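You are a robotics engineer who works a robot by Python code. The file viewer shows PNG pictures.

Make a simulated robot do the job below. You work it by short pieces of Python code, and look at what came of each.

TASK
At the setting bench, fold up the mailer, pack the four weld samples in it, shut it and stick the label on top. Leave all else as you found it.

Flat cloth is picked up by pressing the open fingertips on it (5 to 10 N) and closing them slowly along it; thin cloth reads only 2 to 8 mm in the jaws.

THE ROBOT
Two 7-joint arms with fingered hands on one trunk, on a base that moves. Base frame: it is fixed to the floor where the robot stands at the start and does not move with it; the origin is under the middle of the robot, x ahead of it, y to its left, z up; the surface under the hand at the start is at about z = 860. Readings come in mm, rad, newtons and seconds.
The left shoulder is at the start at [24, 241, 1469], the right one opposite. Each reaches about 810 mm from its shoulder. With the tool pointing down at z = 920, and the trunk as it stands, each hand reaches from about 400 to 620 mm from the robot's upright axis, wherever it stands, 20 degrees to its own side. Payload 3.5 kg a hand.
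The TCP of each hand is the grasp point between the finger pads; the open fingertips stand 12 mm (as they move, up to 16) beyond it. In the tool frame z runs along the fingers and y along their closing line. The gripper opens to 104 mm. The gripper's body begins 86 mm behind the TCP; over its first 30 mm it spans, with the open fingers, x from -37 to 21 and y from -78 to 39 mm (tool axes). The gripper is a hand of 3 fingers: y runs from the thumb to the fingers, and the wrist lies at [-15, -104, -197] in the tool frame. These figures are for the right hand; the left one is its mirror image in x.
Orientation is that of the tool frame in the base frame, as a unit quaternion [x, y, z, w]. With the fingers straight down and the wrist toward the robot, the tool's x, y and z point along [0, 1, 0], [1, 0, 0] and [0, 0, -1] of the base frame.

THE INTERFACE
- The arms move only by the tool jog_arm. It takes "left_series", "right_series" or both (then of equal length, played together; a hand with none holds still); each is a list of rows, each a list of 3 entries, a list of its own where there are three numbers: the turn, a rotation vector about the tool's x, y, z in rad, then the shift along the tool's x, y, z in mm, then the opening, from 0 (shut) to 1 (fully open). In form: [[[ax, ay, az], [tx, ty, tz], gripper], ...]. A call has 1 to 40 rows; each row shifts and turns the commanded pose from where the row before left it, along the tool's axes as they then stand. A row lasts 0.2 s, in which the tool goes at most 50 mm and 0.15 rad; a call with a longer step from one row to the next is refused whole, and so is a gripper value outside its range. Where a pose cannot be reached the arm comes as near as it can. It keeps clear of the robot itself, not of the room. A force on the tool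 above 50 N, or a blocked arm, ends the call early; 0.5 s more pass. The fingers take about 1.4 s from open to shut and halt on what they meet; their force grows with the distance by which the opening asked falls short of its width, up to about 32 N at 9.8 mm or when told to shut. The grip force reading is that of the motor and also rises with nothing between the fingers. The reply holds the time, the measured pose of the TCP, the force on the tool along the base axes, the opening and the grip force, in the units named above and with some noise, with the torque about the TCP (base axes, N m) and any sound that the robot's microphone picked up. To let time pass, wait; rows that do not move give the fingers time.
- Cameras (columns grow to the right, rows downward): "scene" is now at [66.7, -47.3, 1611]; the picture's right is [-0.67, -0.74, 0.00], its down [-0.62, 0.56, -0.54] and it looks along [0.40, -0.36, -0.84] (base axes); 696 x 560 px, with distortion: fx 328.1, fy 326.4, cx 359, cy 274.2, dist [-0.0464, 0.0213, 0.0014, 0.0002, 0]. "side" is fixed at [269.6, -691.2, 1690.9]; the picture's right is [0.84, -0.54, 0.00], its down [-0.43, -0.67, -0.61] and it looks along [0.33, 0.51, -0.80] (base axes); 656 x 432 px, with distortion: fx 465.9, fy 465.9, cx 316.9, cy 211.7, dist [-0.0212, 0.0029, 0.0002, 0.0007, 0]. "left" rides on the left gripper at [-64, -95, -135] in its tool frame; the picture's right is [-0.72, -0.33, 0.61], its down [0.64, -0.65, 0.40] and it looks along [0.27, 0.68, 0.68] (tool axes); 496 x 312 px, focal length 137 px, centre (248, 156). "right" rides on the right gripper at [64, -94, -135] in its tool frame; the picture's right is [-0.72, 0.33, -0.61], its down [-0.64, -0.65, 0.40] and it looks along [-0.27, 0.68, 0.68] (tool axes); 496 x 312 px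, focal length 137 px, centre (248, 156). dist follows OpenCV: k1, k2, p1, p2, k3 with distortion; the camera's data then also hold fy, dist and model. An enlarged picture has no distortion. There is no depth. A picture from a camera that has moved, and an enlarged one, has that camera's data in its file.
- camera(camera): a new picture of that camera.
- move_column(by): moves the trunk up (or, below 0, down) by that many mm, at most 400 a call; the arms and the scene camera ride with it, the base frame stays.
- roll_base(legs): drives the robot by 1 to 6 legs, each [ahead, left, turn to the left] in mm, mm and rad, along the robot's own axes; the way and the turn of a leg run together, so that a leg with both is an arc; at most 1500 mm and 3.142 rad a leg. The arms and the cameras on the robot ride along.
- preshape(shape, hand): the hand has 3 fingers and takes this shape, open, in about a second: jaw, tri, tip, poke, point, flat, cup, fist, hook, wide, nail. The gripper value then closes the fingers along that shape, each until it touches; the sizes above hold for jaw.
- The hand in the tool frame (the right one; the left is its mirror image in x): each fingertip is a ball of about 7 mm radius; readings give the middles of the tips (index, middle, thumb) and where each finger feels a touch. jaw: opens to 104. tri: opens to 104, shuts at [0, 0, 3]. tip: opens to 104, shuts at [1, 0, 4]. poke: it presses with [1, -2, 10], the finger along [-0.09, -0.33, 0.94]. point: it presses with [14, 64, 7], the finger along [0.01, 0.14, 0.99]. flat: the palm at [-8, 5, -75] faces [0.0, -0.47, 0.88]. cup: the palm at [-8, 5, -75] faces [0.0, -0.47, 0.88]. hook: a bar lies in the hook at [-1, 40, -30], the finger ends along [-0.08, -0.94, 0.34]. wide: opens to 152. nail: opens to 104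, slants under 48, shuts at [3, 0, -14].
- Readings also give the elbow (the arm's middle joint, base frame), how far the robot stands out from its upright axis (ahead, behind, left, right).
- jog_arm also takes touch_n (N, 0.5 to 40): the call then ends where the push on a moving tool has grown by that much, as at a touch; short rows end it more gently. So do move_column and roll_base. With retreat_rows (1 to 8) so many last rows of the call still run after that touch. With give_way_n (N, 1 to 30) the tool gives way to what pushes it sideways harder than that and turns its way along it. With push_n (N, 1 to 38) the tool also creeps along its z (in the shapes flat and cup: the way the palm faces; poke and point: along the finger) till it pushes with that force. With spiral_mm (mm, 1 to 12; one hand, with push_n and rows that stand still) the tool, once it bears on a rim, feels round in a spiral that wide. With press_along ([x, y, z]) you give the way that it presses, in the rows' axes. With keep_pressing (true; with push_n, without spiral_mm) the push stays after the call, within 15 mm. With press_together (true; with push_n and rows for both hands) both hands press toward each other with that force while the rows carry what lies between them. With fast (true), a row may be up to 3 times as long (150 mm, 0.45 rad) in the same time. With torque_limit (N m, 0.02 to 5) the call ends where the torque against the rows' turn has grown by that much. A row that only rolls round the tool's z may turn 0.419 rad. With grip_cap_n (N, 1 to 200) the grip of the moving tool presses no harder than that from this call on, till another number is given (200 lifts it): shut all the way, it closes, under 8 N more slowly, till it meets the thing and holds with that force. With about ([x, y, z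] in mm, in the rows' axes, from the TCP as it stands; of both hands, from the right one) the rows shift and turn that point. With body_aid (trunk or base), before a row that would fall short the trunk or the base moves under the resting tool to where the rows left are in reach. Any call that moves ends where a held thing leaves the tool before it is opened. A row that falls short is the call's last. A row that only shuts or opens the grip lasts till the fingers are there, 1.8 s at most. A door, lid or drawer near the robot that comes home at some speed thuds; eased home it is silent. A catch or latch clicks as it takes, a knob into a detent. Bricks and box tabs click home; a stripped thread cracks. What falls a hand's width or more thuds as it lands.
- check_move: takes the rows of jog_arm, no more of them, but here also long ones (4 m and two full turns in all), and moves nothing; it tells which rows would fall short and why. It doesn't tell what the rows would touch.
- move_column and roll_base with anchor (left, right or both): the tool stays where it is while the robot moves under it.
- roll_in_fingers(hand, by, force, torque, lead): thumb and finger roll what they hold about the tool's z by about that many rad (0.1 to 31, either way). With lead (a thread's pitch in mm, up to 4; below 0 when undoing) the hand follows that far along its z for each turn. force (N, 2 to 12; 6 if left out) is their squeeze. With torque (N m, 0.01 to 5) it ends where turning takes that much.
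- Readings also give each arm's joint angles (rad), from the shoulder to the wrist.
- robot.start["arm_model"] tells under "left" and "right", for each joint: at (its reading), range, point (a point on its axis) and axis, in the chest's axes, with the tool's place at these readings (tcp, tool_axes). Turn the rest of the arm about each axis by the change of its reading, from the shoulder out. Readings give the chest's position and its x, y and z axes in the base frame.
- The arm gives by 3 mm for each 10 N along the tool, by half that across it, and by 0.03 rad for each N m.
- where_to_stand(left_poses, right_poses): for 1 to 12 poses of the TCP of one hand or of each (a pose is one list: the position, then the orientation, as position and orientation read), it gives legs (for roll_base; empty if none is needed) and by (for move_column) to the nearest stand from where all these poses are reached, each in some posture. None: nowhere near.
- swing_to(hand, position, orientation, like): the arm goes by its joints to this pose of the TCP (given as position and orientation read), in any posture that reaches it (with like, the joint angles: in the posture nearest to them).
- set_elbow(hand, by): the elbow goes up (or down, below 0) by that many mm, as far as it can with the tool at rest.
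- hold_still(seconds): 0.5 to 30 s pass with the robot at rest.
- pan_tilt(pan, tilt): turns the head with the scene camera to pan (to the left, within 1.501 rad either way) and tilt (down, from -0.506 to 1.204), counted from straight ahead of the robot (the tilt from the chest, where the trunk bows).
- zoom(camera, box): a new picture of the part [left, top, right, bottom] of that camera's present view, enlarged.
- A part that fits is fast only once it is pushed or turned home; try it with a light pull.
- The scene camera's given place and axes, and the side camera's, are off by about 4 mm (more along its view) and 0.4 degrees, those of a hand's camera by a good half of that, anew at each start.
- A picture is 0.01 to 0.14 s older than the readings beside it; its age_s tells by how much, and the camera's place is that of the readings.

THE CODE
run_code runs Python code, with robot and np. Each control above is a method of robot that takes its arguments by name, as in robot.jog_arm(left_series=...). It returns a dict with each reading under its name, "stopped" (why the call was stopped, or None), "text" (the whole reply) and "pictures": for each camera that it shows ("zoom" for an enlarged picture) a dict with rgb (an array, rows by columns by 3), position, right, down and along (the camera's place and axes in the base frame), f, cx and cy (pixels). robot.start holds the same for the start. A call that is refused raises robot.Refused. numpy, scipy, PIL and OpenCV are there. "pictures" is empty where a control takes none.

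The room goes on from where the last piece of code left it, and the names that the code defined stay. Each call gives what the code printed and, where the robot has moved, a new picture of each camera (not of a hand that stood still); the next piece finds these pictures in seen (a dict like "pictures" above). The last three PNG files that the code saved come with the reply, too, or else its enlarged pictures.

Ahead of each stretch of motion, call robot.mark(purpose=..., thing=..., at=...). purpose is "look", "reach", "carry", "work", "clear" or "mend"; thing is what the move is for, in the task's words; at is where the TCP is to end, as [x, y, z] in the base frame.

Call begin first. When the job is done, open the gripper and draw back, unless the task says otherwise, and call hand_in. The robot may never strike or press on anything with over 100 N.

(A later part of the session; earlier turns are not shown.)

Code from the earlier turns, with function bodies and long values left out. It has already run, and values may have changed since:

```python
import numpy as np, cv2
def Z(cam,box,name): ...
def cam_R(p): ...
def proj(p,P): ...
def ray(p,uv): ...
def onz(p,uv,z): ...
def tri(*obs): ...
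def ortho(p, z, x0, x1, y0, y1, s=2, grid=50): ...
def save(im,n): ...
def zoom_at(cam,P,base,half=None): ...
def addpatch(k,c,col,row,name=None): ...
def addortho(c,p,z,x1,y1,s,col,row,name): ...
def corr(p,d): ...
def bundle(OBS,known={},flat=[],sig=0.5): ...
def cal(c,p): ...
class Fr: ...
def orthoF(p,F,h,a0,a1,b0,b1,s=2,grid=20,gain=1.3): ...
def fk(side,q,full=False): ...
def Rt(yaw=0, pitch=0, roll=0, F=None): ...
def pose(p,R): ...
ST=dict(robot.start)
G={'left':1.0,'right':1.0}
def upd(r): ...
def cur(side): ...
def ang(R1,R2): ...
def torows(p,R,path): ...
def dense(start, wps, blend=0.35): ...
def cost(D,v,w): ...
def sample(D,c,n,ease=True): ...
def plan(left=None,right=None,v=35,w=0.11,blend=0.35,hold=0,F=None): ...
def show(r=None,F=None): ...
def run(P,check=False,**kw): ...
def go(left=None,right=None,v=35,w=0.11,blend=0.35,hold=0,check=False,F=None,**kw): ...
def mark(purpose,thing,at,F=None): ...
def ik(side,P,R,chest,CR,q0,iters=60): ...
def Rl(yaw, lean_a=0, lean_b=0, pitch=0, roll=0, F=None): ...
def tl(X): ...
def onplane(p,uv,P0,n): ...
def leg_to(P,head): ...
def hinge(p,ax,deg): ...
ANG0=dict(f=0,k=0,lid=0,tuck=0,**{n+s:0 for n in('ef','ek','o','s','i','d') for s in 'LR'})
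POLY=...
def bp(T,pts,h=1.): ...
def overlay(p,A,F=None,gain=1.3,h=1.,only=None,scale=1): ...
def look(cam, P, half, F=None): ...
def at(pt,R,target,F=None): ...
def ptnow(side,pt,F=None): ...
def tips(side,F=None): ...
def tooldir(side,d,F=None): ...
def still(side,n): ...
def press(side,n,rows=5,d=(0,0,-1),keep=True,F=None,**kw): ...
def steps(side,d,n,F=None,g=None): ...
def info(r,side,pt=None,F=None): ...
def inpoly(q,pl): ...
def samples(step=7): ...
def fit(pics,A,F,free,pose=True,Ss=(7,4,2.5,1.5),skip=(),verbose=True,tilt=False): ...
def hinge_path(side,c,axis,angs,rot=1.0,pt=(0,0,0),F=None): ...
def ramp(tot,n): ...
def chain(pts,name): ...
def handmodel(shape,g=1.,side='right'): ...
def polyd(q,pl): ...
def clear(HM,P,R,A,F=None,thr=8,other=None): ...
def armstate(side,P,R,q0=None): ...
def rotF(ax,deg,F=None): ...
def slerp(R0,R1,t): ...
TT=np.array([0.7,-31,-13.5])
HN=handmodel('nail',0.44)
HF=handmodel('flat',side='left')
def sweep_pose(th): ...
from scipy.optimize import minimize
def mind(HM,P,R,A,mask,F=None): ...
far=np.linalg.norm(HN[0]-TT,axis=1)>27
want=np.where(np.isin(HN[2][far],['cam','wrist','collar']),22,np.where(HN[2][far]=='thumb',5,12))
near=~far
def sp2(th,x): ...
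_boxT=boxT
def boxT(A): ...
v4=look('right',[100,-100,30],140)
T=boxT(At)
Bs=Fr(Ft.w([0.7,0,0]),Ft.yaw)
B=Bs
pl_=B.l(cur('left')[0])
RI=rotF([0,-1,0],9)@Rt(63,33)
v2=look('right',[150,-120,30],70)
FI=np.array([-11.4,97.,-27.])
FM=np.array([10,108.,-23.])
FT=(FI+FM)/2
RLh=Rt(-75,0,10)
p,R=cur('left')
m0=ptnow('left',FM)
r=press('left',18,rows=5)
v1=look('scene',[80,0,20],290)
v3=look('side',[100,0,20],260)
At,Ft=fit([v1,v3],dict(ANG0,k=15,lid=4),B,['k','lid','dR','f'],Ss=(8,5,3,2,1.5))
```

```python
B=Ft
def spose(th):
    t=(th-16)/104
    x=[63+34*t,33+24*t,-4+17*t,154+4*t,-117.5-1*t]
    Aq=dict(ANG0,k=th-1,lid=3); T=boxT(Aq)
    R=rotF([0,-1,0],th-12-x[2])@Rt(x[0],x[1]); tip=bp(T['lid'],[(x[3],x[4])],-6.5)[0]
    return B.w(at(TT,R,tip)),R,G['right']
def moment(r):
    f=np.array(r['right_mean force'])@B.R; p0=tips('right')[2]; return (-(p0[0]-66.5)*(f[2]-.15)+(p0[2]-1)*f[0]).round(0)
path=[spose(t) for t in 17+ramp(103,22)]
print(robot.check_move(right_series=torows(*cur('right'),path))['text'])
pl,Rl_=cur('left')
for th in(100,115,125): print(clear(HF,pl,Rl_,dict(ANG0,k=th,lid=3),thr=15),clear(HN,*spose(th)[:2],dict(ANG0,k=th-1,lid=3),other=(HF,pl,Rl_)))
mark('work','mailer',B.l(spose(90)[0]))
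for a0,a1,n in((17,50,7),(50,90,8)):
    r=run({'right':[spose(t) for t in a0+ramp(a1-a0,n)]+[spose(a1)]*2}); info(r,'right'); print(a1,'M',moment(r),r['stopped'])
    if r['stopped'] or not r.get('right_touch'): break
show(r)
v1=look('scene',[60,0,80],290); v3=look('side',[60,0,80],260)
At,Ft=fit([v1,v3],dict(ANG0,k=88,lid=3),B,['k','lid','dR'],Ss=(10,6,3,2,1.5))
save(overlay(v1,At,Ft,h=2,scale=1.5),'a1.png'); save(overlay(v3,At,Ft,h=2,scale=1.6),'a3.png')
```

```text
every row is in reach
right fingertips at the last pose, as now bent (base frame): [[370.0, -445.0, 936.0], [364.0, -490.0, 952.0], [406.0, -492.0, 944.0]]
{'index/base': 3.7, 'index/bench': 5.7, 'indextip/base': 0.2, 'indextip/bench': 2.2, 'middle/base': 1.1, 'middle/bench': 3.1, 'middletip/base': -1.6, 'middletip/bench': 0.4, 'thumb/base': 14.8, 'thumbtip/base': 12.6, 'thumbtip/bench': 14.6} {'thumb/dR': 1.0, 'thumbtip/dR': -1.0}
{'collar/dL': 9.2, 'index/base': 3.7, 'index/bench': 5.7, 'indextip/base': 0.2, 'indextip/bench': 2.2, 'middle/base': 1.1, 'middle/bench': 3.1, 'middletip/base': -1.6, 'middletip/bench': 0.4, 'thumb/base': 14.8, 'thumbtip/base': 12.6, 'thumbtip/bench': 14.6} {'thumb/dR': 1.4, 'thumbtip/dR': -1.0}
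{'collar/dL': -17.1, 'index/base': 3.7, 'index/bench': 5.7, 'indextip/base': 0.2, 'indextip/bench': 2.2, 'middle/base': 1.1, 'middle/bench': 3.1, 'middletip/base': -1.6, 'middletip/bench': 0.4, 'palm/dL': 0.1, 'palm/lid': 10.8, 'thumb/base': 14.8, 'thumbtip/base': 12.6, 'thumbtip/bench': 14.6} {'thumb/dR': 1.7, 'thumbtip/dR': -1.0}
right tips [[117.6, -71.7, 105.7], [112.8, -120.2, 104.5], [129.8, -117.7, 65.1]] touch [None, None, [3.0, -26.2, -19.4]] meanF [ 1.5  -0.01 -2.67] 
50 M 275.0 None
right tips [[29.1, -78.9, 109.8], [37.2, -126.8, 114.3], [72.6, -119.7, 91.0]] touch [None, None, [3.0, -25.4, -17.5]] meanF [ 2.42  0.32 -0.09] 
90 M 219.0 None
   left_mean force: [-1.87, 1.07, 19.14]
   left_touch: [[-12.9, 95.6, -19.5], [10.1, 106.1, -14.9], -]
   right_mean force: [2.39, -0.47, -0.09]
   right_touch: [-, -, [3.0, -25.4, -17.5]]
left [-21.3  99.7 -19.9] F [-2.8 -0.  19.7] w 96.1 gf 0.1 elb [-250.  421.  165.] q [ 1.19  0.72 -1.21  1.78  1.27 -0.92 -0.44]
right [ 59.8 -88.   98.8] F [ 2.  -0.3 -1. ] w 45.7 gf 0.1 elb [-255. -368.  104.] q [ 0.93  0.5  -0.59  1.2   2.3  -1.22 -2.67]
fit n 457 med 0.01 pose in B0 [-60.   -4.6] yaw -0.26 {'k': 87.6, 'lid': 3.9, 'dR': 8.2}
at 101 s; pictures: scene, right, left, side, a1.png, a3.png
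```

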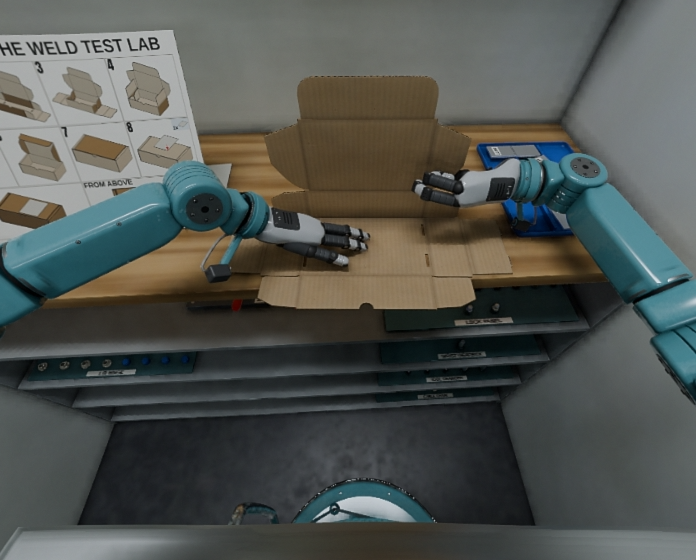

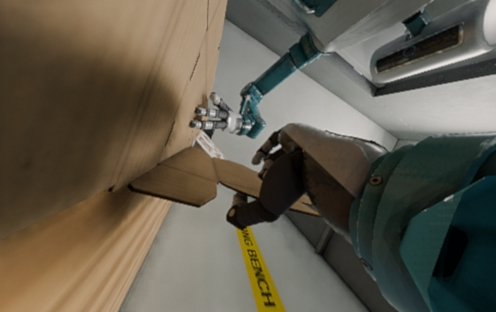

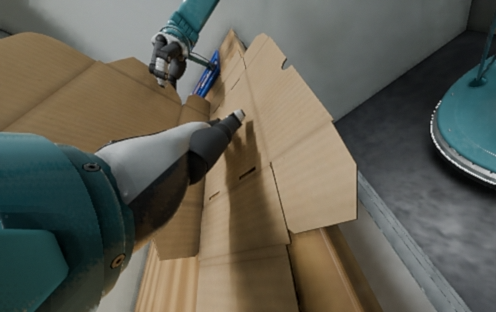

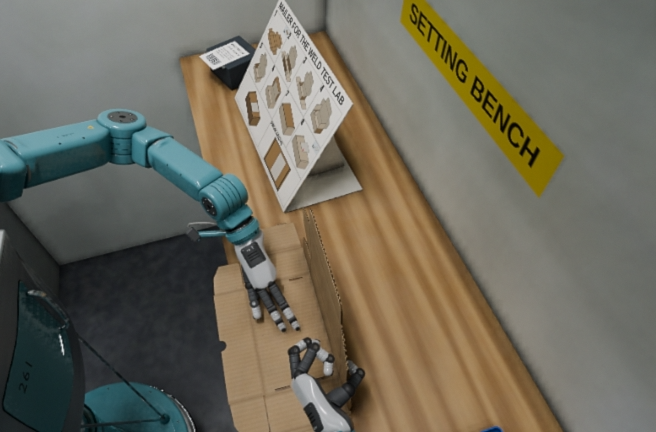

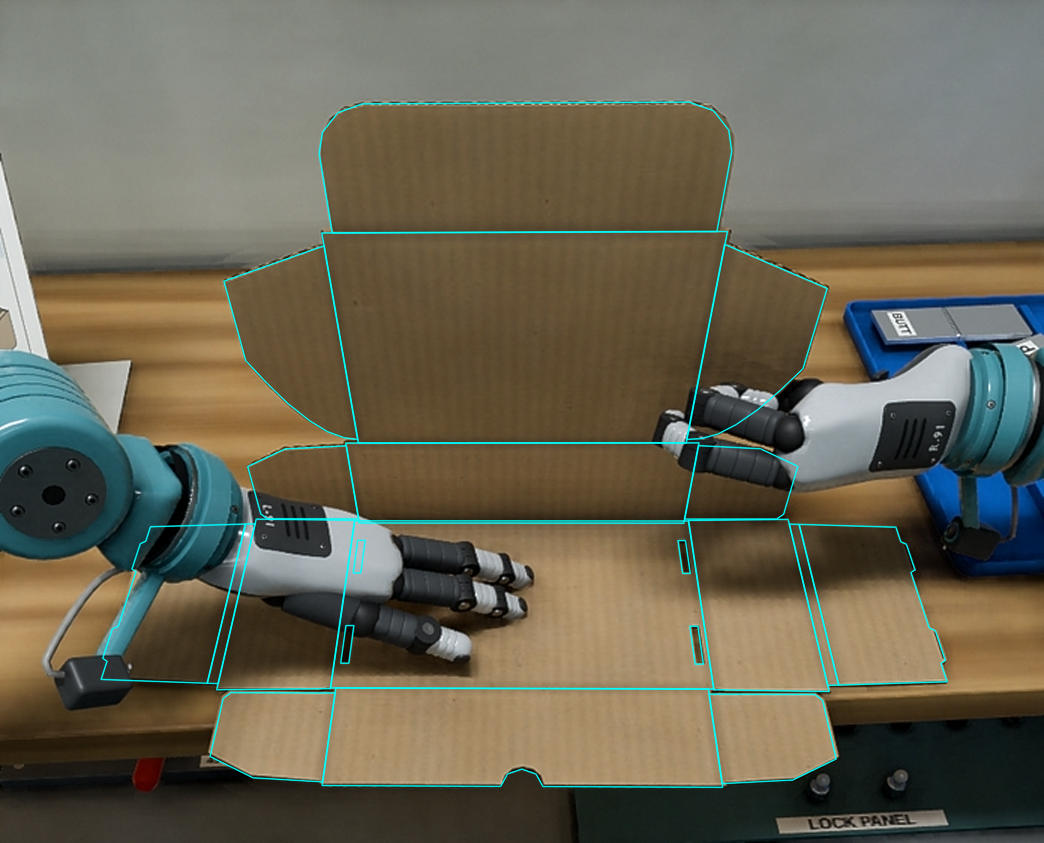

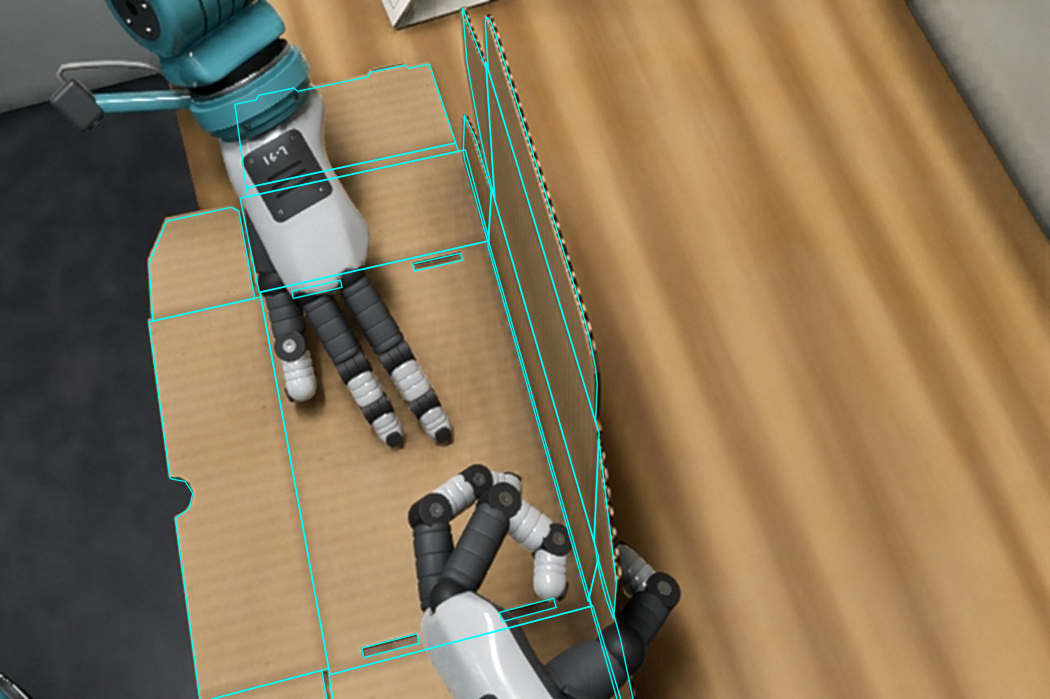

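```python
mark('work','mailer',B.l(spose(106)[0]))
r=run({'right':[spose(t) for t in 90+ramp(16,4)]+[spose(106)]*1+[spose(t) for t in 106-ramp(19,4)]+[spose(87)]*2}); info(r,'right'); print('M',moment(r),r['stopped'])
v1=look('scene',[60,0,80],290); v3=look('side',[60,0,80],260)
At,Ft=fit([v1,v3],dict(ANG0,k=88,lid=1,dR=3),B,['k','lid','dR','dL','tuck'],Ss=(10,6,3,2,1.5))
save(overlay(v3,At,Ft,h=2,scale=1.6),'a3.png')
```

```text
right tips [[38.4, -78.6, 110.0], [45.6, -126.7, 113.8], [80.3, -120.2, 89.2]] touch [None, None, [4.7, -25.8, -17.4]] meanF [ 1.22 -0.2   0.43] 
M 104.0 None
fit n 474 med 0.01 pose in B0 [-59.9  -4.6] yaw -0.26 {'k': 84.9, 'lid': 2.4, 'dR': 5.4, 'dL': 0.7, 'tuck': 0.6}
at 105 s; pictures: scene, right, left, side, a3.png
```

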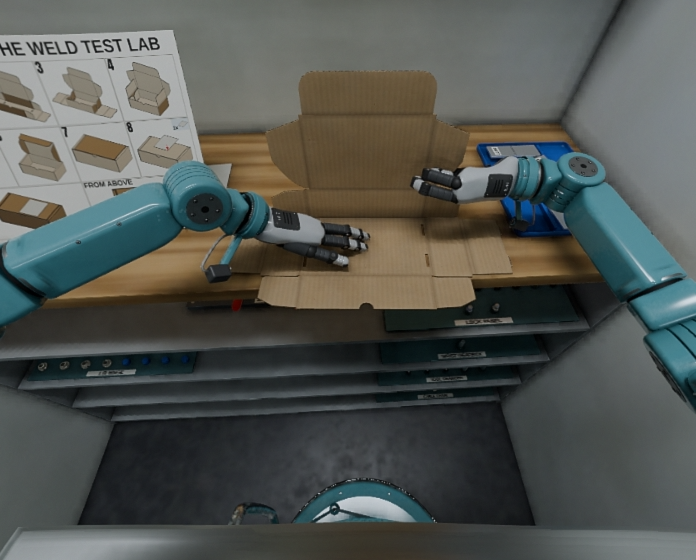

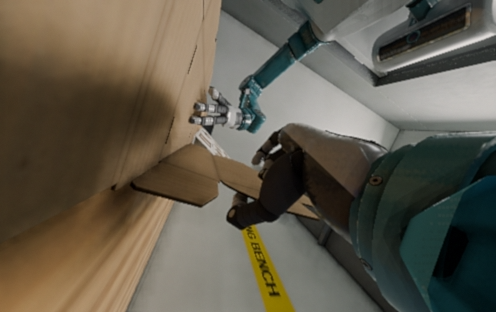

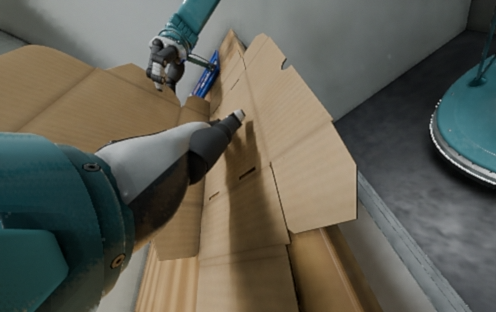

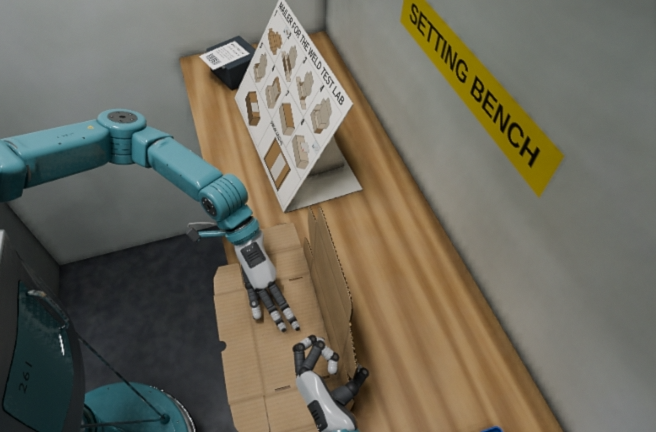

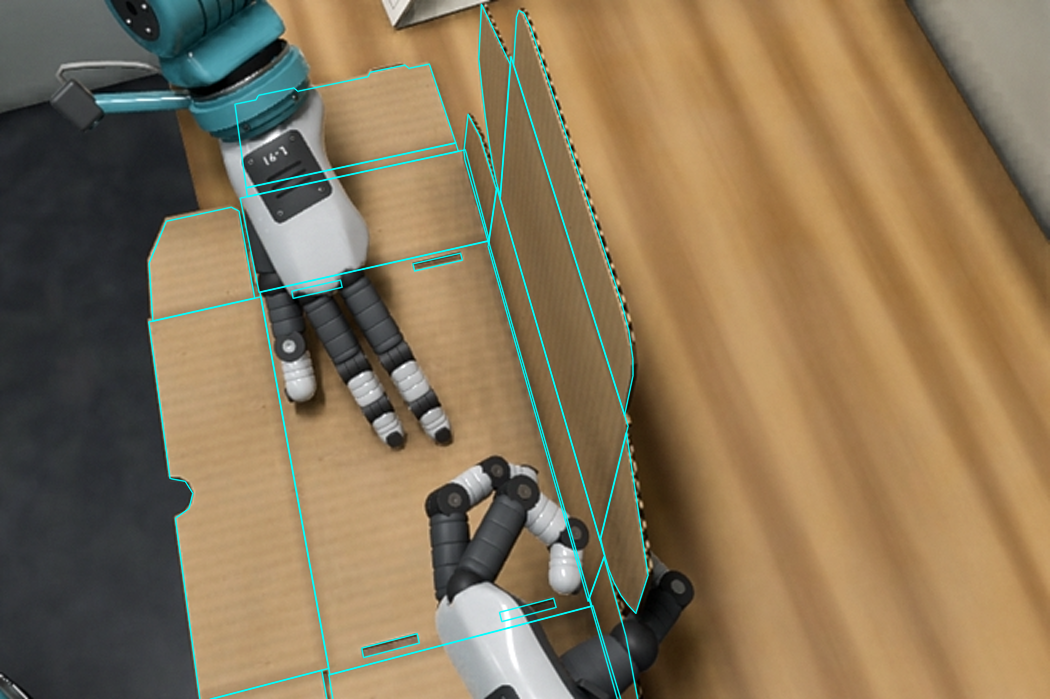

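```python
pl,Rl_=cur('left'); P0=pl+Rl_@FT
Rn=rotF([0,0,1],22)@Rl_; Pn=P0-Rn@FT
for th in(110,120,128,134):
    P_,R_,_=spose(th)
    print(th,{k:v for k,v in clear(HF,Pn,Rn,dict(ANG0,k=th-2,lid=4),thr=20).items() if 'base' not in k and 'bench' not in k},clear(HN,P_,R_,dict(ANG0,k=th-1,lid=3),other=(HF,Pn,Rn),thr=10),'cam',B.l(P_+R_@[64,-98,-140]).round(0))
print(robot.check_move(right_series=torows(*cur('right'),[spose(t) for t in 87+ramp(43,10)]))['text'])
print(armstate('left',Pn,Rn))
```

```text
110 {'thumb/f': 15.1, 'thumbtip/f': 13.2} {'thumb/dR': 1.2, 'thumbtip/dR': -1.0} cam [  21. -264.   37.]
120 {'thumb/f': 15.1, 'thumbtip/f': 13.2} {'thumb/dR': 1.5, 'thumbtip/dR': -1.0} cam [  19. -268.   38.]
128 {'thumb/f': 15.1, 'thumbtip/f': 13.2} {'thumb/dR': 1.7, 'thumbtip/dR': -1.0} cam [  16. -270.   39.]
134 {'collar/dL': 8.7, 'collar/lid': 13.3, 'collar/tuck': 14.9, 'palm/dL': 18.1, 'palm/lid': 19.0, 'thumb/f': 15.1, 'thumbtip/f': 13.2} {'thumb/dR': 1.9, 'thumbtip/dR': -1.0} cam [  13. -271.   39.]
every row is in reach
right fingertips at the last pose, as now bent (base frame): [[354.0, -443.0, 919.0], [347.0, -486.0, 940.0], [390.0, -488.0, 937.0]]
(array([ 1.1018,  0.7047, -1.2198,  2.057 ,  0.7282, -1.0856,  0.3117]), np.float64(3.153158688726082e-05), array([-259.3866,  417.3847,  146.6178]))
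at 105 s; pictures: scene, side
```

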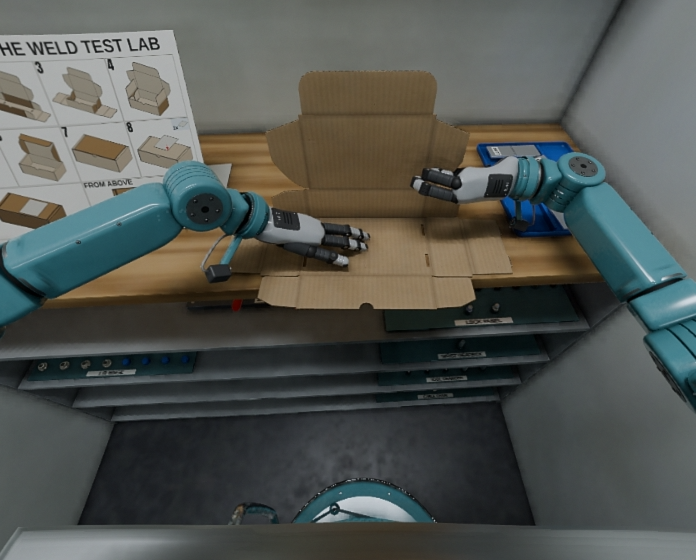

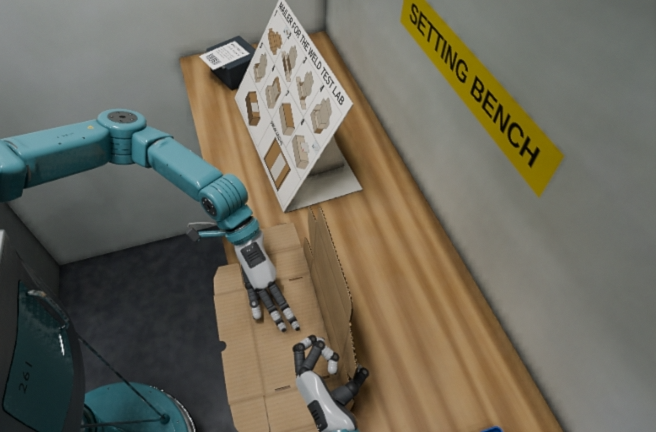

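```python
pl,Rl_=cur('left'); P0=pl+Rl_@FT
path=[(P0-rotF([0,0,1],t)@Rl_@FT,rotF([0,0,1],t)@Rl_,G['left']) for t in ramp(20,5)]
mark('work','mailer',B.l(path[-1][0]))
r=upd(robot.jog_arm(left_series=torows(pl,Rl_,path)+still('left',1),push_n=16,press_along=tooldir('left',(0,0,-1)),keep_pressing=True)); info(r,'left')
mark('work','mailer',B.l(spose(127)[0]))
r=run({'right':[spose(t) for t in 87+ramp(40,8)]+[spose(127)]*2}); info(r,'right'); print('M',moment(r),r['stopped'])
v3=look('side',[40,0,80],260); At,Ft=fit([v3],dict(ANG0,k=124,lid=5,dR=8),B,['k','lid','dR'],Ss=(8,5,3,2),pose=False)
r=run({'right':[spose(t) for t in 127-ramp(42,7)]+[spose(85)]*2}); info(r,'right'); print('M',moment(r),r['stopped'])
v1=look('scene',[60,0,80],290); v3=look('side',[60,0,80],260)
At,Ft=fit([v1,v3],dict(ANG0,k=86,lid=1,dR=2),B,['k','lid','dR','dL','tuck'],Ss=(10,6,3,2,1.5))
save(overlay(v3,At,Ft,h=2,scale=1.6),'a3.png')
```

```text
left tips [[-11.8, 1.2, 6.1], [11.7, 5.3, 7.2], [-60.9, 15.5, 22.1]] touch [[-11.3, 95.4, -19.6], [9.1, 105.9, -15.2], None] meanF None 
right tips [[-35.8, -85.6, 64.5], [-26.3, -129.8, 83.0], [14.4, -118.4, 78.5]] touch [None, None, [4.2, -25.1, -16.8]] meanF [ 1.8  -0.21  0.58] 
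M 162.0 None
fit n 175 med 0.04 pose in B0 [-60.1  -4.6] yaw -0.17 {'k': 127.6, 'lid': 1.4, 'dR': 2.7}
right tips [[41.8, -78.1, 111.0], [48.6, -126.4, 113.7], [82.8, -118.4, 88.6]] touch [None, None, [2.7, -24.7, -19.0]] meanF [0.79 0.16 0.19] 
M 69.0 None
fit n 480 med 0.01 pose in B0 [-60.   -4.7] yaw -0.24 {'k': 83.4, 'lid': 1.6, 'dR': 3.5, 'dL': 1.1, 'tuck': 0.7}
at 111 s; pictures: scene, right, left, side, a3.png
```

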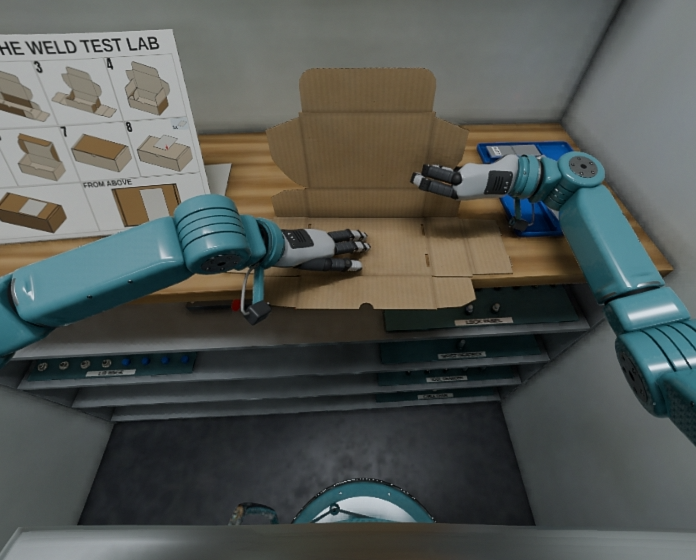

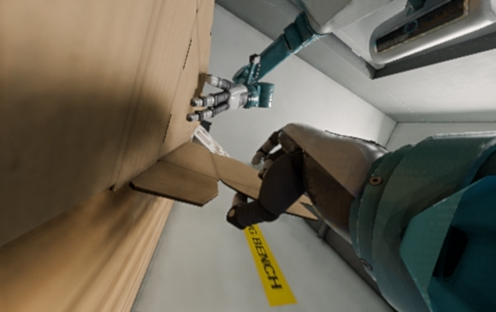

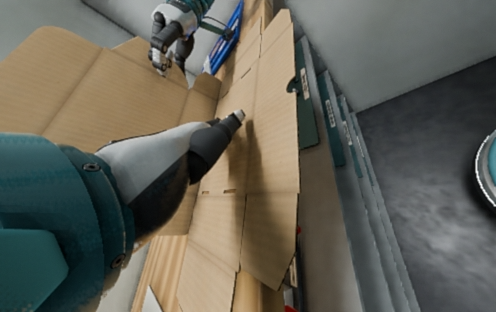

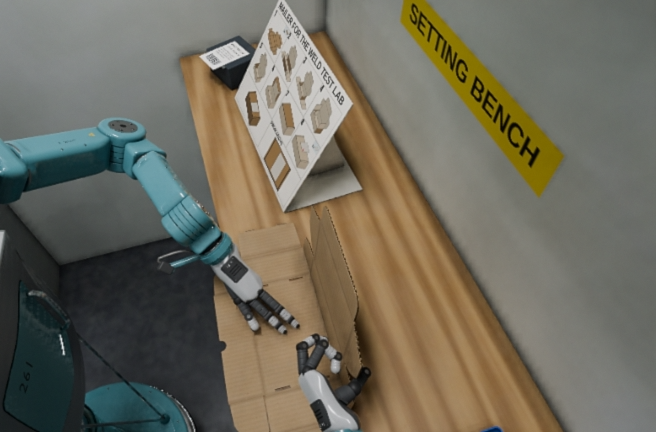

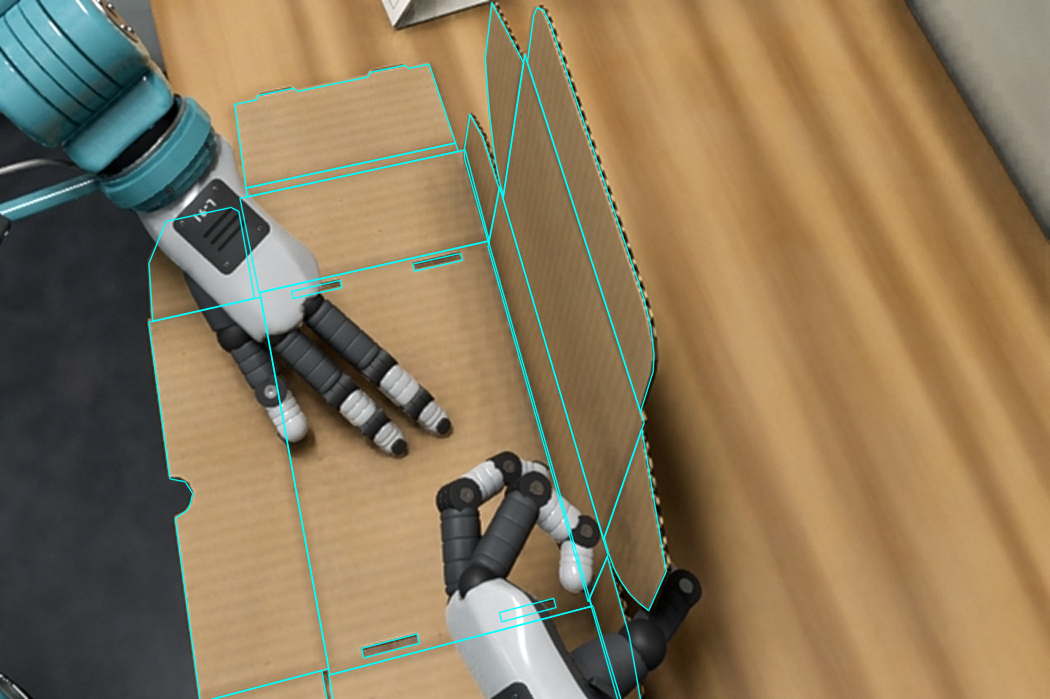

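```python
for i in range(3):
    r=upd(robot.hold_still(seconds=4)); print(ST['time_s'],(np.array(r.get('right_mean force',r['right_wrist_force']))@B.R).round(2),r.get('right_touch'))
v1=look('scene',[60,0,80],290); v3=look('side',[60,0,80],260)
At,Ft=fit([v1,v3],At,B,['k','lid','dR','dL','tuck'],Ss=(3,2,1.5))
```

```text
114.8 [ 0.74 -0.18 -0.2 ] [None, None, [4.3, -25.4, -18.9]]
118.8 [ 0.65 -0.09  0.01] [None, None, [2.6, -25.2, -18.4]]
122.9 [ 0.58 -0.33 -0.19] [None, None, [3.5, -25.1, -18.6]]
fit n 480 med 0.02 pose in B0 [-60.   -4.7] yaw -0.21 {'k': 83.5, 'lid': 1.9, 'dR': 3.8, 'dL': 1.1, 'tuck': -0.6}
at 123 s; pictures: scene, left, side, 217_zoom.png, 219_zoom.png
```

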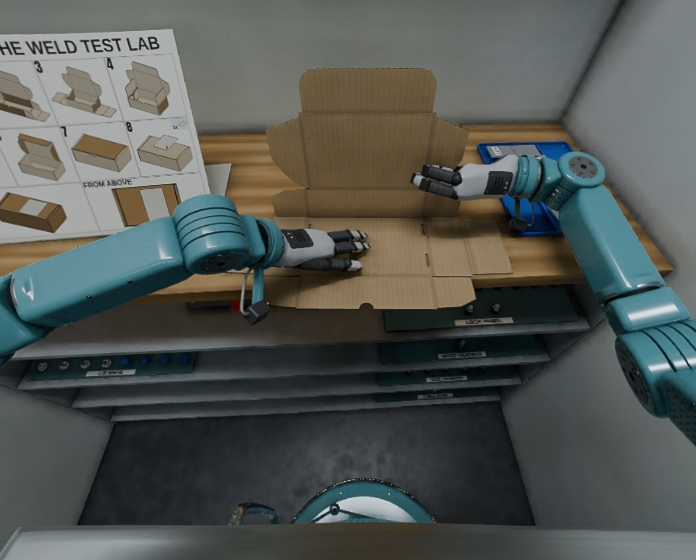

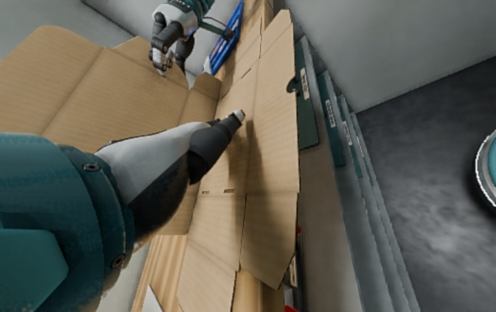

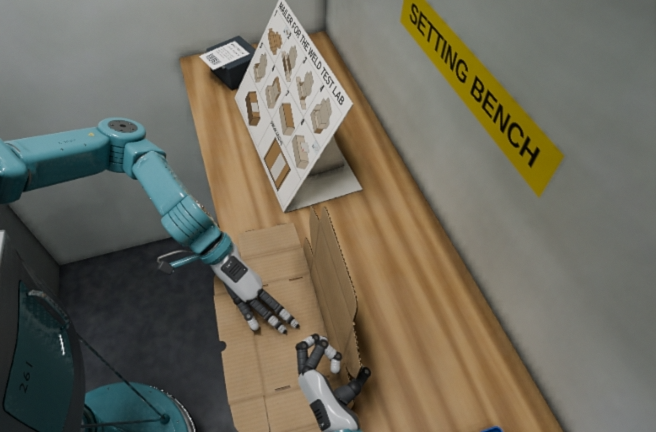

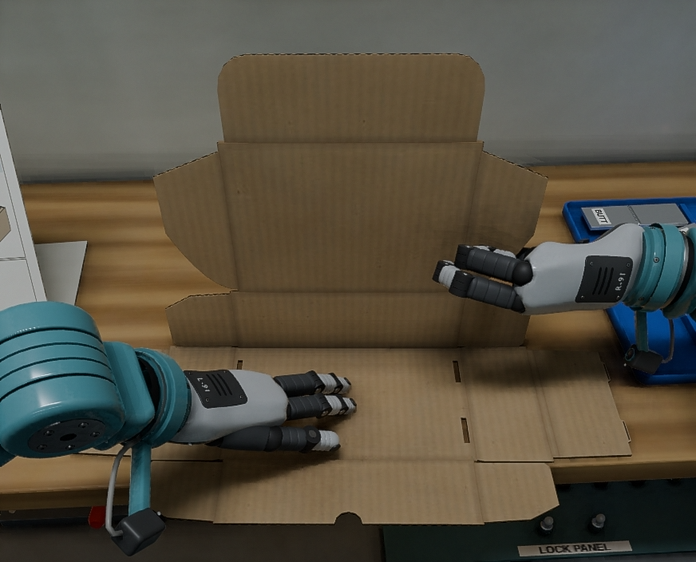

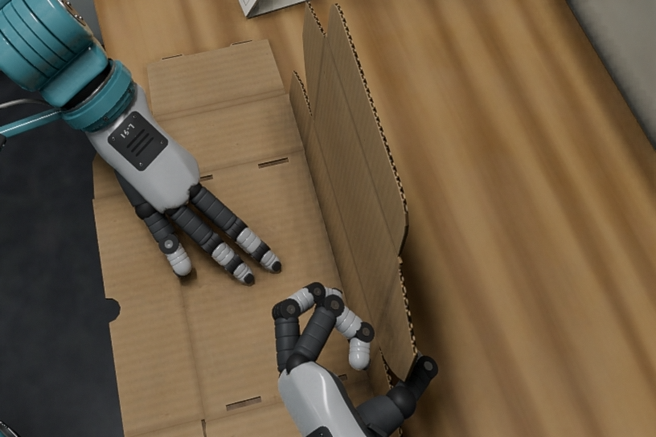

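```python
mark('clear','mailer',B.l(spose(64)[0]))
r=run({'right':[spose(t) for t in 85-ramp(21,5)]+[spose(64)]*2}); info(r,'right'); print('M',moment(r),r['stopped'])
v1=look('scene',[90,0,80],290); v3=look('side',[90,0,80],260)
At,Ft=fit([v1,v3],dict(ANG0,k=65,lid=0,dR=1),B,['k','lid','dR','dL','tuck'],Ss=(12,6,3,2,1.5))
save(overlay(v3,At,Ft,h=2,scale=1.6),'a3.png')
```

```text
right tips [[85.9, -75.0, 115.9], [86.3, -123.8, 115.1], [111.1, -119.6, 80.7]] touch None meanF [ 0.78 -0.2  -0.21] 
M 78.0 None
fit n 492 med 0.01 pose in B0 [-60.   -4.8] yaw -0.22 {'k': 65.3, 'lid': 0.7, 'dR': 2.3, 'dL': 1.4, 'tuck': 1.1}
at 125 s; pictures: scene, right, side, a3.png
```

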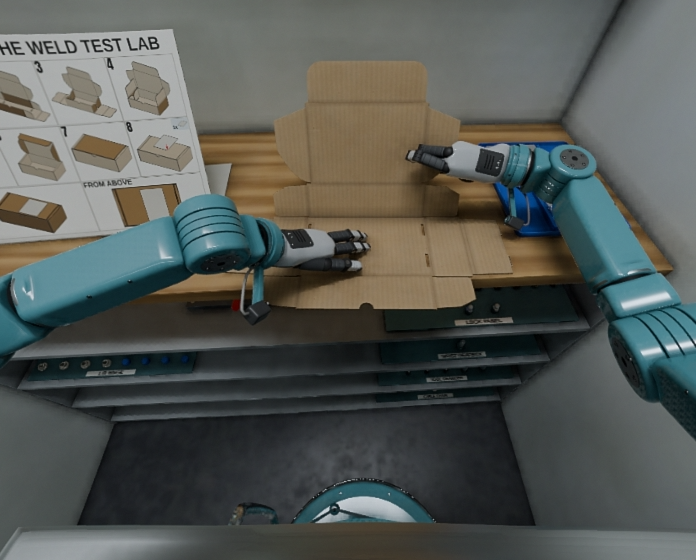

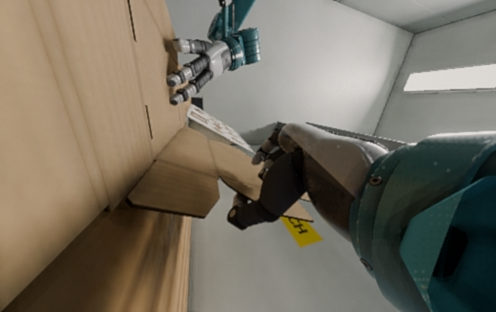

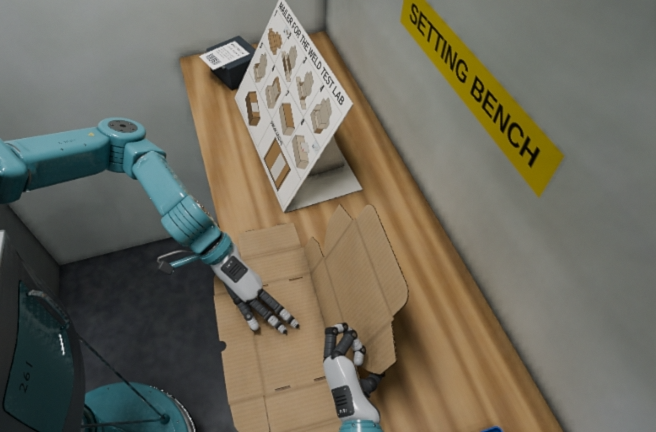

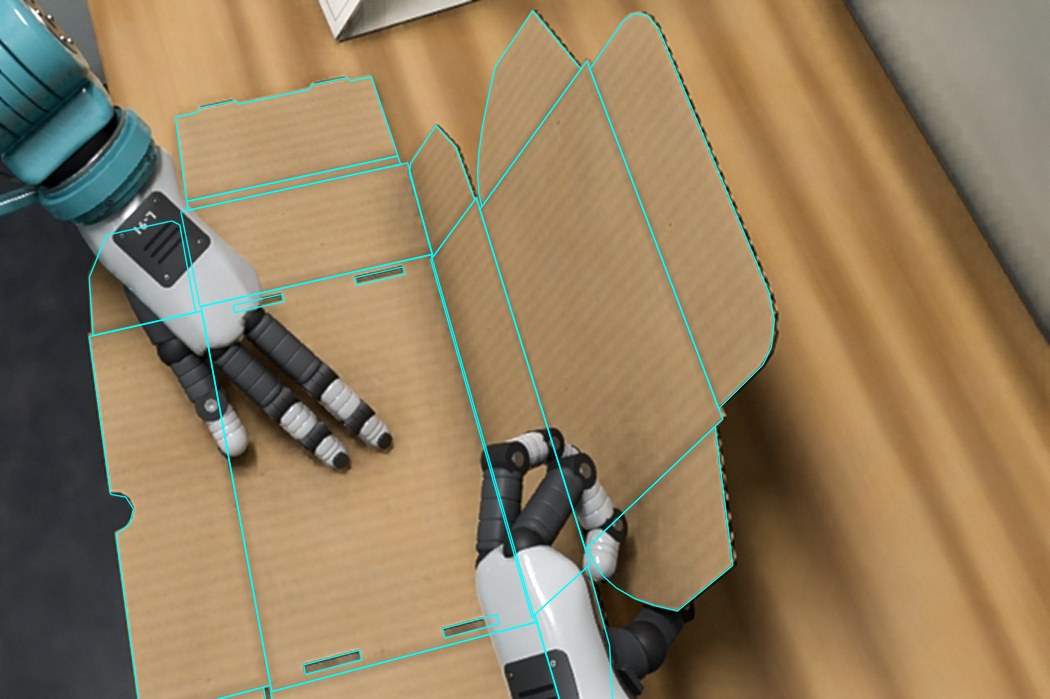

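```python
pl,Rl_=cur('left'); T0=B.l(pl+Rl_@FT); print(T0,tips('left'))
for yaw,pit,rol in((-45,12,4),(-35,12,4),(-45,15,4),(-25,14,4)):
    Rn=Rt(yaw,pit,rol); Pn=B.w(at(FT,Rn,[T0[0],T0[1],8.5])); q,e,el=armstate('left',Pn,Rn)
    print(yaw,pit,round(e,1),q.round(2),el.round(0),B.l(Pn+np.array([FI,FM,[-41,57.6,-47.5]])@Rn.T)[:,2].round(1))
    for th in(145,152): print('   ',th,{k:v for k,v in clear(HF,Pn,Rn,dict(ANG0,k=th,lid=3),thr=8).items() if 'base' not in k and 'bench' not in k})
Rn=Rt(-35,13,4); Pn=B.w(at(FT,Rn,[T0[0],T0[1],8.5]))
def sp3(th,x):
    Aq=dict(ANG0,k=th,lid=3,dR=6); T=boxT(Aq)
    R=rotF([0,-1,0],th-12-x[2])@Rt(x[0],x[1]); tip=bp(T['dR'],[(x[3],x[4])],-6.5)[0]
    return B.w(at(TT,R,tip)),R,Aq
x=np.array([92,52,12,190,-139.]); SW={}
for th in(110,125,140,152):
    xp=x.copy()
    def f(x):
        P_,R_,Aq=sp3(th,x); eng=-polyd(np.array([[x[3],x[4],1.]]),POLY['dR'][:8]+[(234,-200),(100,-200),(100,-97)])[0]-1
        return np.sum(np.maximum(0,want-mind(HN,P_,R_,Aq,far))**2)+5*np.sum(np.maximum(0,-1.5-mind(HN,P_,R_,Aq,near))**2)+3*max(0,11+eng)**2+np.sum(((x-xp)/[8,8,10,6,4])**2)*2
    s=minimize(f,x,method='Powell',options=dict(maxfev=500,xtol=.1,ftol=.01)); x=s.x; SW[th]=x.copy(); P_,R_,Aq=sp3(th,x)
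    print(th,x.round(0),round(s.fun,1),clear(HN,P_,R_,Aq,thr=15,other=(HF,Pn,Rn)),B.l(P_+R_@[64,-98,-140]).round(0),armstate('right',P_,R_)[0].round(2))
```

```text
[-0.5482  1.1078 10.5554] [[-12.1   0.7   7.5]
 [ 11.7   4.5   7.4]
 [-61.4  15.2  21.9]]
-45 12 0.0 [ 0.92  0.73 -1.15  2.1   0.52 -0.95  0.52] [-290.  423.  115.] [ 8.6  8.4 18.4]
    145 {'collar/dL': 4.8}
    152 {'collar/dL': -3.7, 'collar/lid': 2.8, 'collar/tuck': 3.3, 'middle/lid': -1.2, 'palm/dL': -12.3, 'palm/lid': -9.7, 'palm/tuck': -3.3}
-35 12 0.0 [ 0.87  0.64 -1.16  2.17  0.29 -1.16  0.74] [-289.  401.   95.] [ 8.6  8.4 18.4]
    145 {'collar/tuck': 4.0}
    152 {'collar/lid': 2.5, 'collar/tuck': -17.2, 'middle/lid': 2.9, 'palm/dL': -2.7, 'palm/lid': -4.4, 'palm/tuck': -4.3}
-45 15 0.0 [ 0.87  0.74 -1.14  2.1   0.46 -0.88  0.53] [-299.  425.  109.] [ 8.3  8.7 15.8]
    145 {'thumb/f': 7.3, 'thumbtip/f': 6.5}
    152 {'collar/dL': -2.1, 'collar/lid': 6.5, 'collar/tuck': 7.8, 'middle/lid': 3.0, 'palm/dL': -4.3, 'palm/lid': -2.9, 'palm/tuck': 4.9, 'thumb/f': 7.3, 'thumbtip/f': 6.5}
-25 14 0.0 [ 0.8   0.53 -1.19  2.18  0.06 -1.34  0.91] [-292.  371.   71.] [ 8.4  8.6 16.7]
    145 {'thumbtip/f': 7.8}
    152 {'collar/tuck': -14.7, 'palm/lid': 6.2, 'palm/tuck': 6.8, 'thumbtip/f': 7.8}
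110 [  92.   52.   12.  190. -139.] 0.0 {'middle/dR': 13.1, 'thumb/dR': 1.5, 'thumbtip/dR': -1.0} [  -5. -283.   61.] [ 0.72  0.5  -0.28  1.52  2.06 -1.35 -2.7 ]
125 [  93.   52.   12.  190. -139.] 0.0 {'middle/dR': 13.2, 'thumb/dR': 1.5, 'thumbtip/dR': -1.0} [ -18. -283.   42.] [ 0.56  0.5  -0.22  1.63  2.01 -1.34 -2.98]
140 [ 103.   52.   12.  190. -139.] 3.1 {'middle/dR': 14.1, 'middletip/dR': 14.7, 'thumb/dR': 1.9, 'thumbtip/dR': -1.0} [ -36. -291.   42.] [ 0.41  0.25  0.06  1.8   1.6  -1.56 -2.98]
152 [ 103.  107.    9.  191. -140.] 115.3 {'index/efR': 8.6, 'indextip/efR': 14.7, 'middle/dR': 8.2, 'thumb/dR': 4.0, 'thumbtip/dR': -1.0} [  58. -254.   97.] [ 0.97  0.49 -0.53  1.35  1.71 -1.99 -2.98]
at 125 s; pictures: none, as the robot has not moved
```

```python
A=dict(ANG0,k=62)
def audit(P,HMs,A,thr=8,every=1,F=None):
    qs={s:ST[s+'_joint angles'] for s in P}
    n=len(next(iter(P.values())))
    for i in range(0,n,every):
        st={s:(P[s][i] if s in P else cur(s)+(G[s],)) for s in('left','right')}
        HH={s:(handmodel(HMs[s],st[s][2],s)) for s in st}; line=''
        for s in P:
            o='left' if s=='right' else 'right'
            qs[s],e,el=armstate(s,st[s][0],st[s][1],qs[s])
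            c=clear(HH[s],st[s][0],st[s][1],A[i] if isinstance(A,list) else A,F,thr=thr,other=(HH[o],st[o][0],st[o][1]))
            line+=f" | {s[0]} e{e:.0f} el{el.round(0).astype(int).tolist()} {c if c else ''}"
        print(i,line)
RW=Rt(15,20); RHo=Rt(-80,0,5)
p,R=cur('right'); t0=ptnow('right',TT); pl,Rl_=cur('left')
P=plan(left=[(B.l(pl)+[0,0,55],Rl_),([5,70,55],RHo)],right=[(at(TT,R,t0+[-3,-55,8]),R),(at(TT,slerp(R,RW,.45),[10,-175,95]),slerp(R,RW,.45)),(at(TT,RW,[-148,-70,45]),RW),(at(TT,RW,[-146,-57,-12]),RW)],blend=0.3)
audit(P,{'left':'flat','right':'nail'},A,every=2); run(P,check=True)
HJ=handmodel('jaw',0.3,'left'); PHo=B.w([16,55,12])
def fpose(th,r=54,b=-55):
    tip=bp(boxT(dict(ANG0,f=th))['f'],[(-66.5-r,b)],-7.5)[0]; return B.w(at(TT,RW,tip)),RW,G['right']
for th in(0,30,60,90,120,145,165): print(th,clear(HN,*fpose(th)[:2],dict(A,f=th),other=(HJ,PHo,RHo)),{k:v for k,v in clear(HJ,PHo,RHo,dict(A,f=th),thr=12).items() if 'base' not in k and 'bench' not in k},armstate('right',*fpose(th)[:2],[0,.4,-.5,2,0,-1,.3])[0].round(2))
```

```text
0  | l e0 el[-257, 419, 149] {'indextip/base': 6.4, 'middle/base': 7.8, 'middletip/base': 5.2, 'middletip/bench': 7.2} | r e0 el[-240, -336, 99] {'thumb/dR': -3.2, 'thumbtip/dR': -7.3}
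2  | l e0 el[-253, 419, 158]  | r e0 el[-267, -369, 90] 
4  | l e0 el[-247, 419, 167]  | r e0 el[-306, -399, 78] 
6  | l e0 el[-240, 416, 177]  | r e0 el[-332, -436, 92] 
8  | l e0 el[-234, 412, 182]  | r e0 el[-347, -456, 105] 
10  | l e0 el[-228, 406, 186]  | r e0 el[-367, -413, 55] 
12  | l e0 el[-221, 399, 190]  | r e0 el[-380, -362, 20] 
14  | l e0 el[-215, 391, 193]  | r e0 el[-391, -308, -1] 
16  | l e0 el[-208, 381, 197]  | r e0 el[-414, -262, -13] 
18  | l e0 el[-203, 373, 199]  | r e0 el[-438, -271, -15] {'index/f': 4.1, 'indextip/f': -0.8, 'middle/f': 4.9}
19 rows; every row is in reach
left fingertips at the last pose, as now bent (base frame): [[420.0, -400.0, 919.0], [441.0, -413.0, 914.0], [395.0, -359.0, 942.0]]
right fingertips at the last pose, as now bent (base frame): [[318.0, -383.0, 869.0], [274.0, -390.0, 889.0], [260.0, -379.0, 850.0]]
0 {'indextip/base': 3.7, 'indextip/bench': 5.7, 'indextip/f': 3.7, 'thumb/f': -1.7, 'thumbtip/f': 0.0} {} [ 0.21  0.09 -0.61  2.29 -0.25 -1.33  0.34]
30 {'thumb/f': 1.9, 'thumbtip/f': -0.0} {} [ 0.28  0.07 -0.61  2.33 -0.22 -1.44  0.33]
60 {'thumb/f': 4.2, 'thumbtip/f': -0.0} {} [ 0.39  0.05 -0.59  2.31 -0.17 -1.52  0.32]
90 {'thumb/f': 5.3, 'thumbtip/f': -0.0} {} [ 0.48  0.04 -0.56  2.24 -0.12 -1.53  0.32]
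120 {'hands index/middle': 37.8, 'thumb/f': 4.9, 'thumbtip/f': -0.0} {} [ 0.54  0.05 -0.53  2.14 -0.08 -1.47  0.32]
145 {'hands index/middle': 36.2, 'thumb/f': 3.4, 'thumbtip/f': -0.0} {} [ 0.55  0.05 -0.52  2.05 -0.06 -1.4   0.32]
165 {'hands index/middle': 36.0, 'thumb/f': 1.7, 'thumbtip/f': 0.0} {'index/f': 11.1, 'thumb/f': 7.7, 'thumbtip/f': 10.7} [ 0.55  0.06 -0.52  1.99 -0.06 -1.33  0.32]
at 125 s; pictures: scene, side
```

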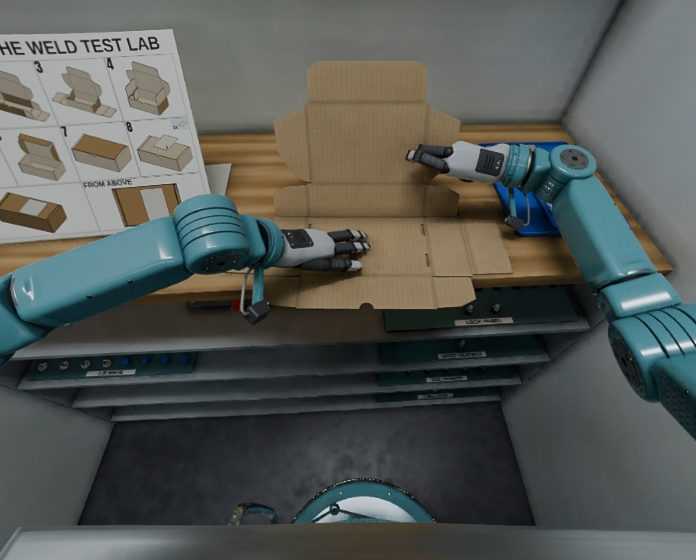

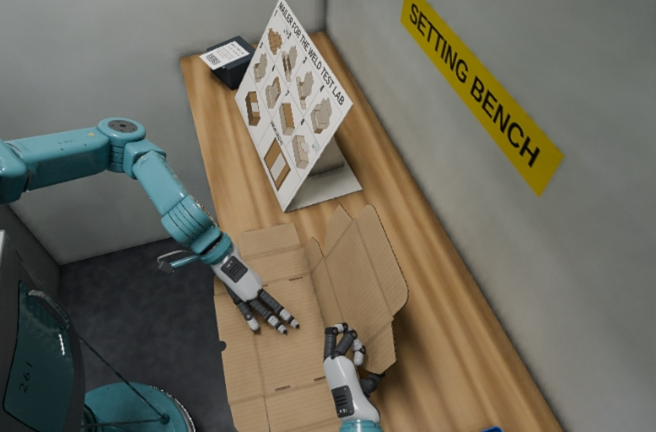

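```python
RW=Rt(15,30)
p,R=cur('right'); t0=ptnow('right',TT); pl,Rl_=cur('left')
P=plan(left=[(B.l(pl)+[0,0,55],Rl_),([5,70,55],RHo)],right=[(at(TT,R,t0+[-3,-52,8]),R),(at(TT,slerp(R,RW,.55),[0,-150,100]),slerp(R,RW,.55)),(at(TT,RW,[-148,-70,45]),RW),(at(TT,RW,[-146,-60,-11.5]),RW),(at(TT,RW,[-121,-55,-11.5]),RW)],blend=0.3)
audit(P,{'left':'flat','right':'nail'},A,every=3)
mark('reach','mailer',at(TT,RW,[-121,-55,-11.5]))
r=run(P); show(r); info(r,'right')
r=upd(robot.preshape(shape='jaw',hand='left')); G['left']=1.0
mark('work','mailer',[16,55,12])
r=go(left=[([16,55,17],RHo,0.3)])
r=press('left',22,rows=6); info(r,'left'); print(ST['left_fingertips'])
v1=look('scene',[30,0,50],290); v3=look('side',[60,0,60],280)
At,Ft=fit([v1,v3],dict(ANG0,k=62),B,['k','lid','f'],Ss=(12,6,3,2,1.5))
save(overlay(v1,At,Ft,h=2,scale=1.5),'a1.png')
```

```text
0  | l e0 el[-257, 419, 149] {'indextip/base': 6.4, 'middle/base': 7.8, 'middletip/base': 5.2, 'middletip/bench': 7.2} | r e0 el[-240, -336, 99] {'thumb/dR': -3.5, 'thumbtip/dR': -7.3}
3  | l e0 el[-250, 420, 162]  | r e0 el[-287, -378, 77] 
6  | l e0 el[-240, 417, 177]  | r e0 el[-330, -425, 84] 
9  | l e0 el[-231, 410, 185]  | r e0 el[-360, -407, 53] 
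12  | l e0 el[-221, 400, 191]  | r e0 el[-414, -316, -4] 
15  | l e0 el[-211, 386, 196]  | r e7 el[-485, -224, -15] 
18  | l e0 el[-203, 374, 200]  | r e0 el[-490, -224, -15] {'thumb/f': 4.0, 'thumbtip/f': 4.0}
left [ 5.5 71.1 41. ] F [-0.   0.9 -0.5] w 95.9 gf 0.0 elb [-200.  363.  191.] q [ 1.36  0.49 -1.12  1.52  1.44 -1.24 -0.52]
right [-88.4 -45.9  -7.6] F [0.3 0.3 0.6] w 46.0 gf 0.0 elb [-446. -285.  -12.] q [ 0.14  0.22 -0.69  2.3  -0.38 -1.09  0.51]
right tips [[-69.2, -40.2, 19.7], [-111.9, -61.1, 30.7], [-122.1, -53.7, -10.1]] touch None meanF None 
left [17.1 56.2 16.3] F [ 0.4 -0.1 -1.1] w 35.5 gf 8.8 elb [-202.  354.  175.] q [ 1.31  0.46 -1.13  1.47  1.41 -1.16 -0.58]
right [-88.3 -45.8  -7.6] F [0.2 0.6 0.2] w 46.0 gf 0.0 elb [-446. -285.  -12.] q [ 0.14  0.21 -0.69  2.3  -0.38 -1.09  0.51]
   left_mean force: [-1.38, 1.87, 17.29]
   left_touch: [[-10.0, 18.2, 11.2], -, [-4.5, -25.4, 11.0]]
   right_mean force: [0.06, -0.14, -0.03]
left [16.6 53.6 14.1] F [-2.6  2.4 21.6] w 30.8 gf 0.1 elb [-202.  354.  178.] q [ 1.3   0.45 -1.12  1.46  1.41 -1.14 -0.59]
right [-90.2 -46.7  -7.5] F [-0.4 -0.4 -0.7] w 46.0 gf 0.0 elb [-446. -285.  -12.] q [ 0.14  0.22 -0.69  2.3  -0.38 -1.09  0.51]
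left tips [[13.7, 33.7, 10.6], [32.9, 33.0, 11.0], [12.8, 75.5, 11.7]] touch [[-10.0, 18.2, 11.2], None, [-4.5, -25.4, 11.0]] meanF [-1.9   1.33 17.29] 
[[-6.6, 19.1, 3.0], [12.1, 23.1, 4.4], [-0.2, -22.2, 2.3]]
fit n 536 med 0.02 pose in B0 [-60.6  -3.5] yaw -0.36 {'k': 56.7, 'lid': 0.7, 'f': 2.0}
at 134 s; pictures: scene, right, left, side, a1.png
```

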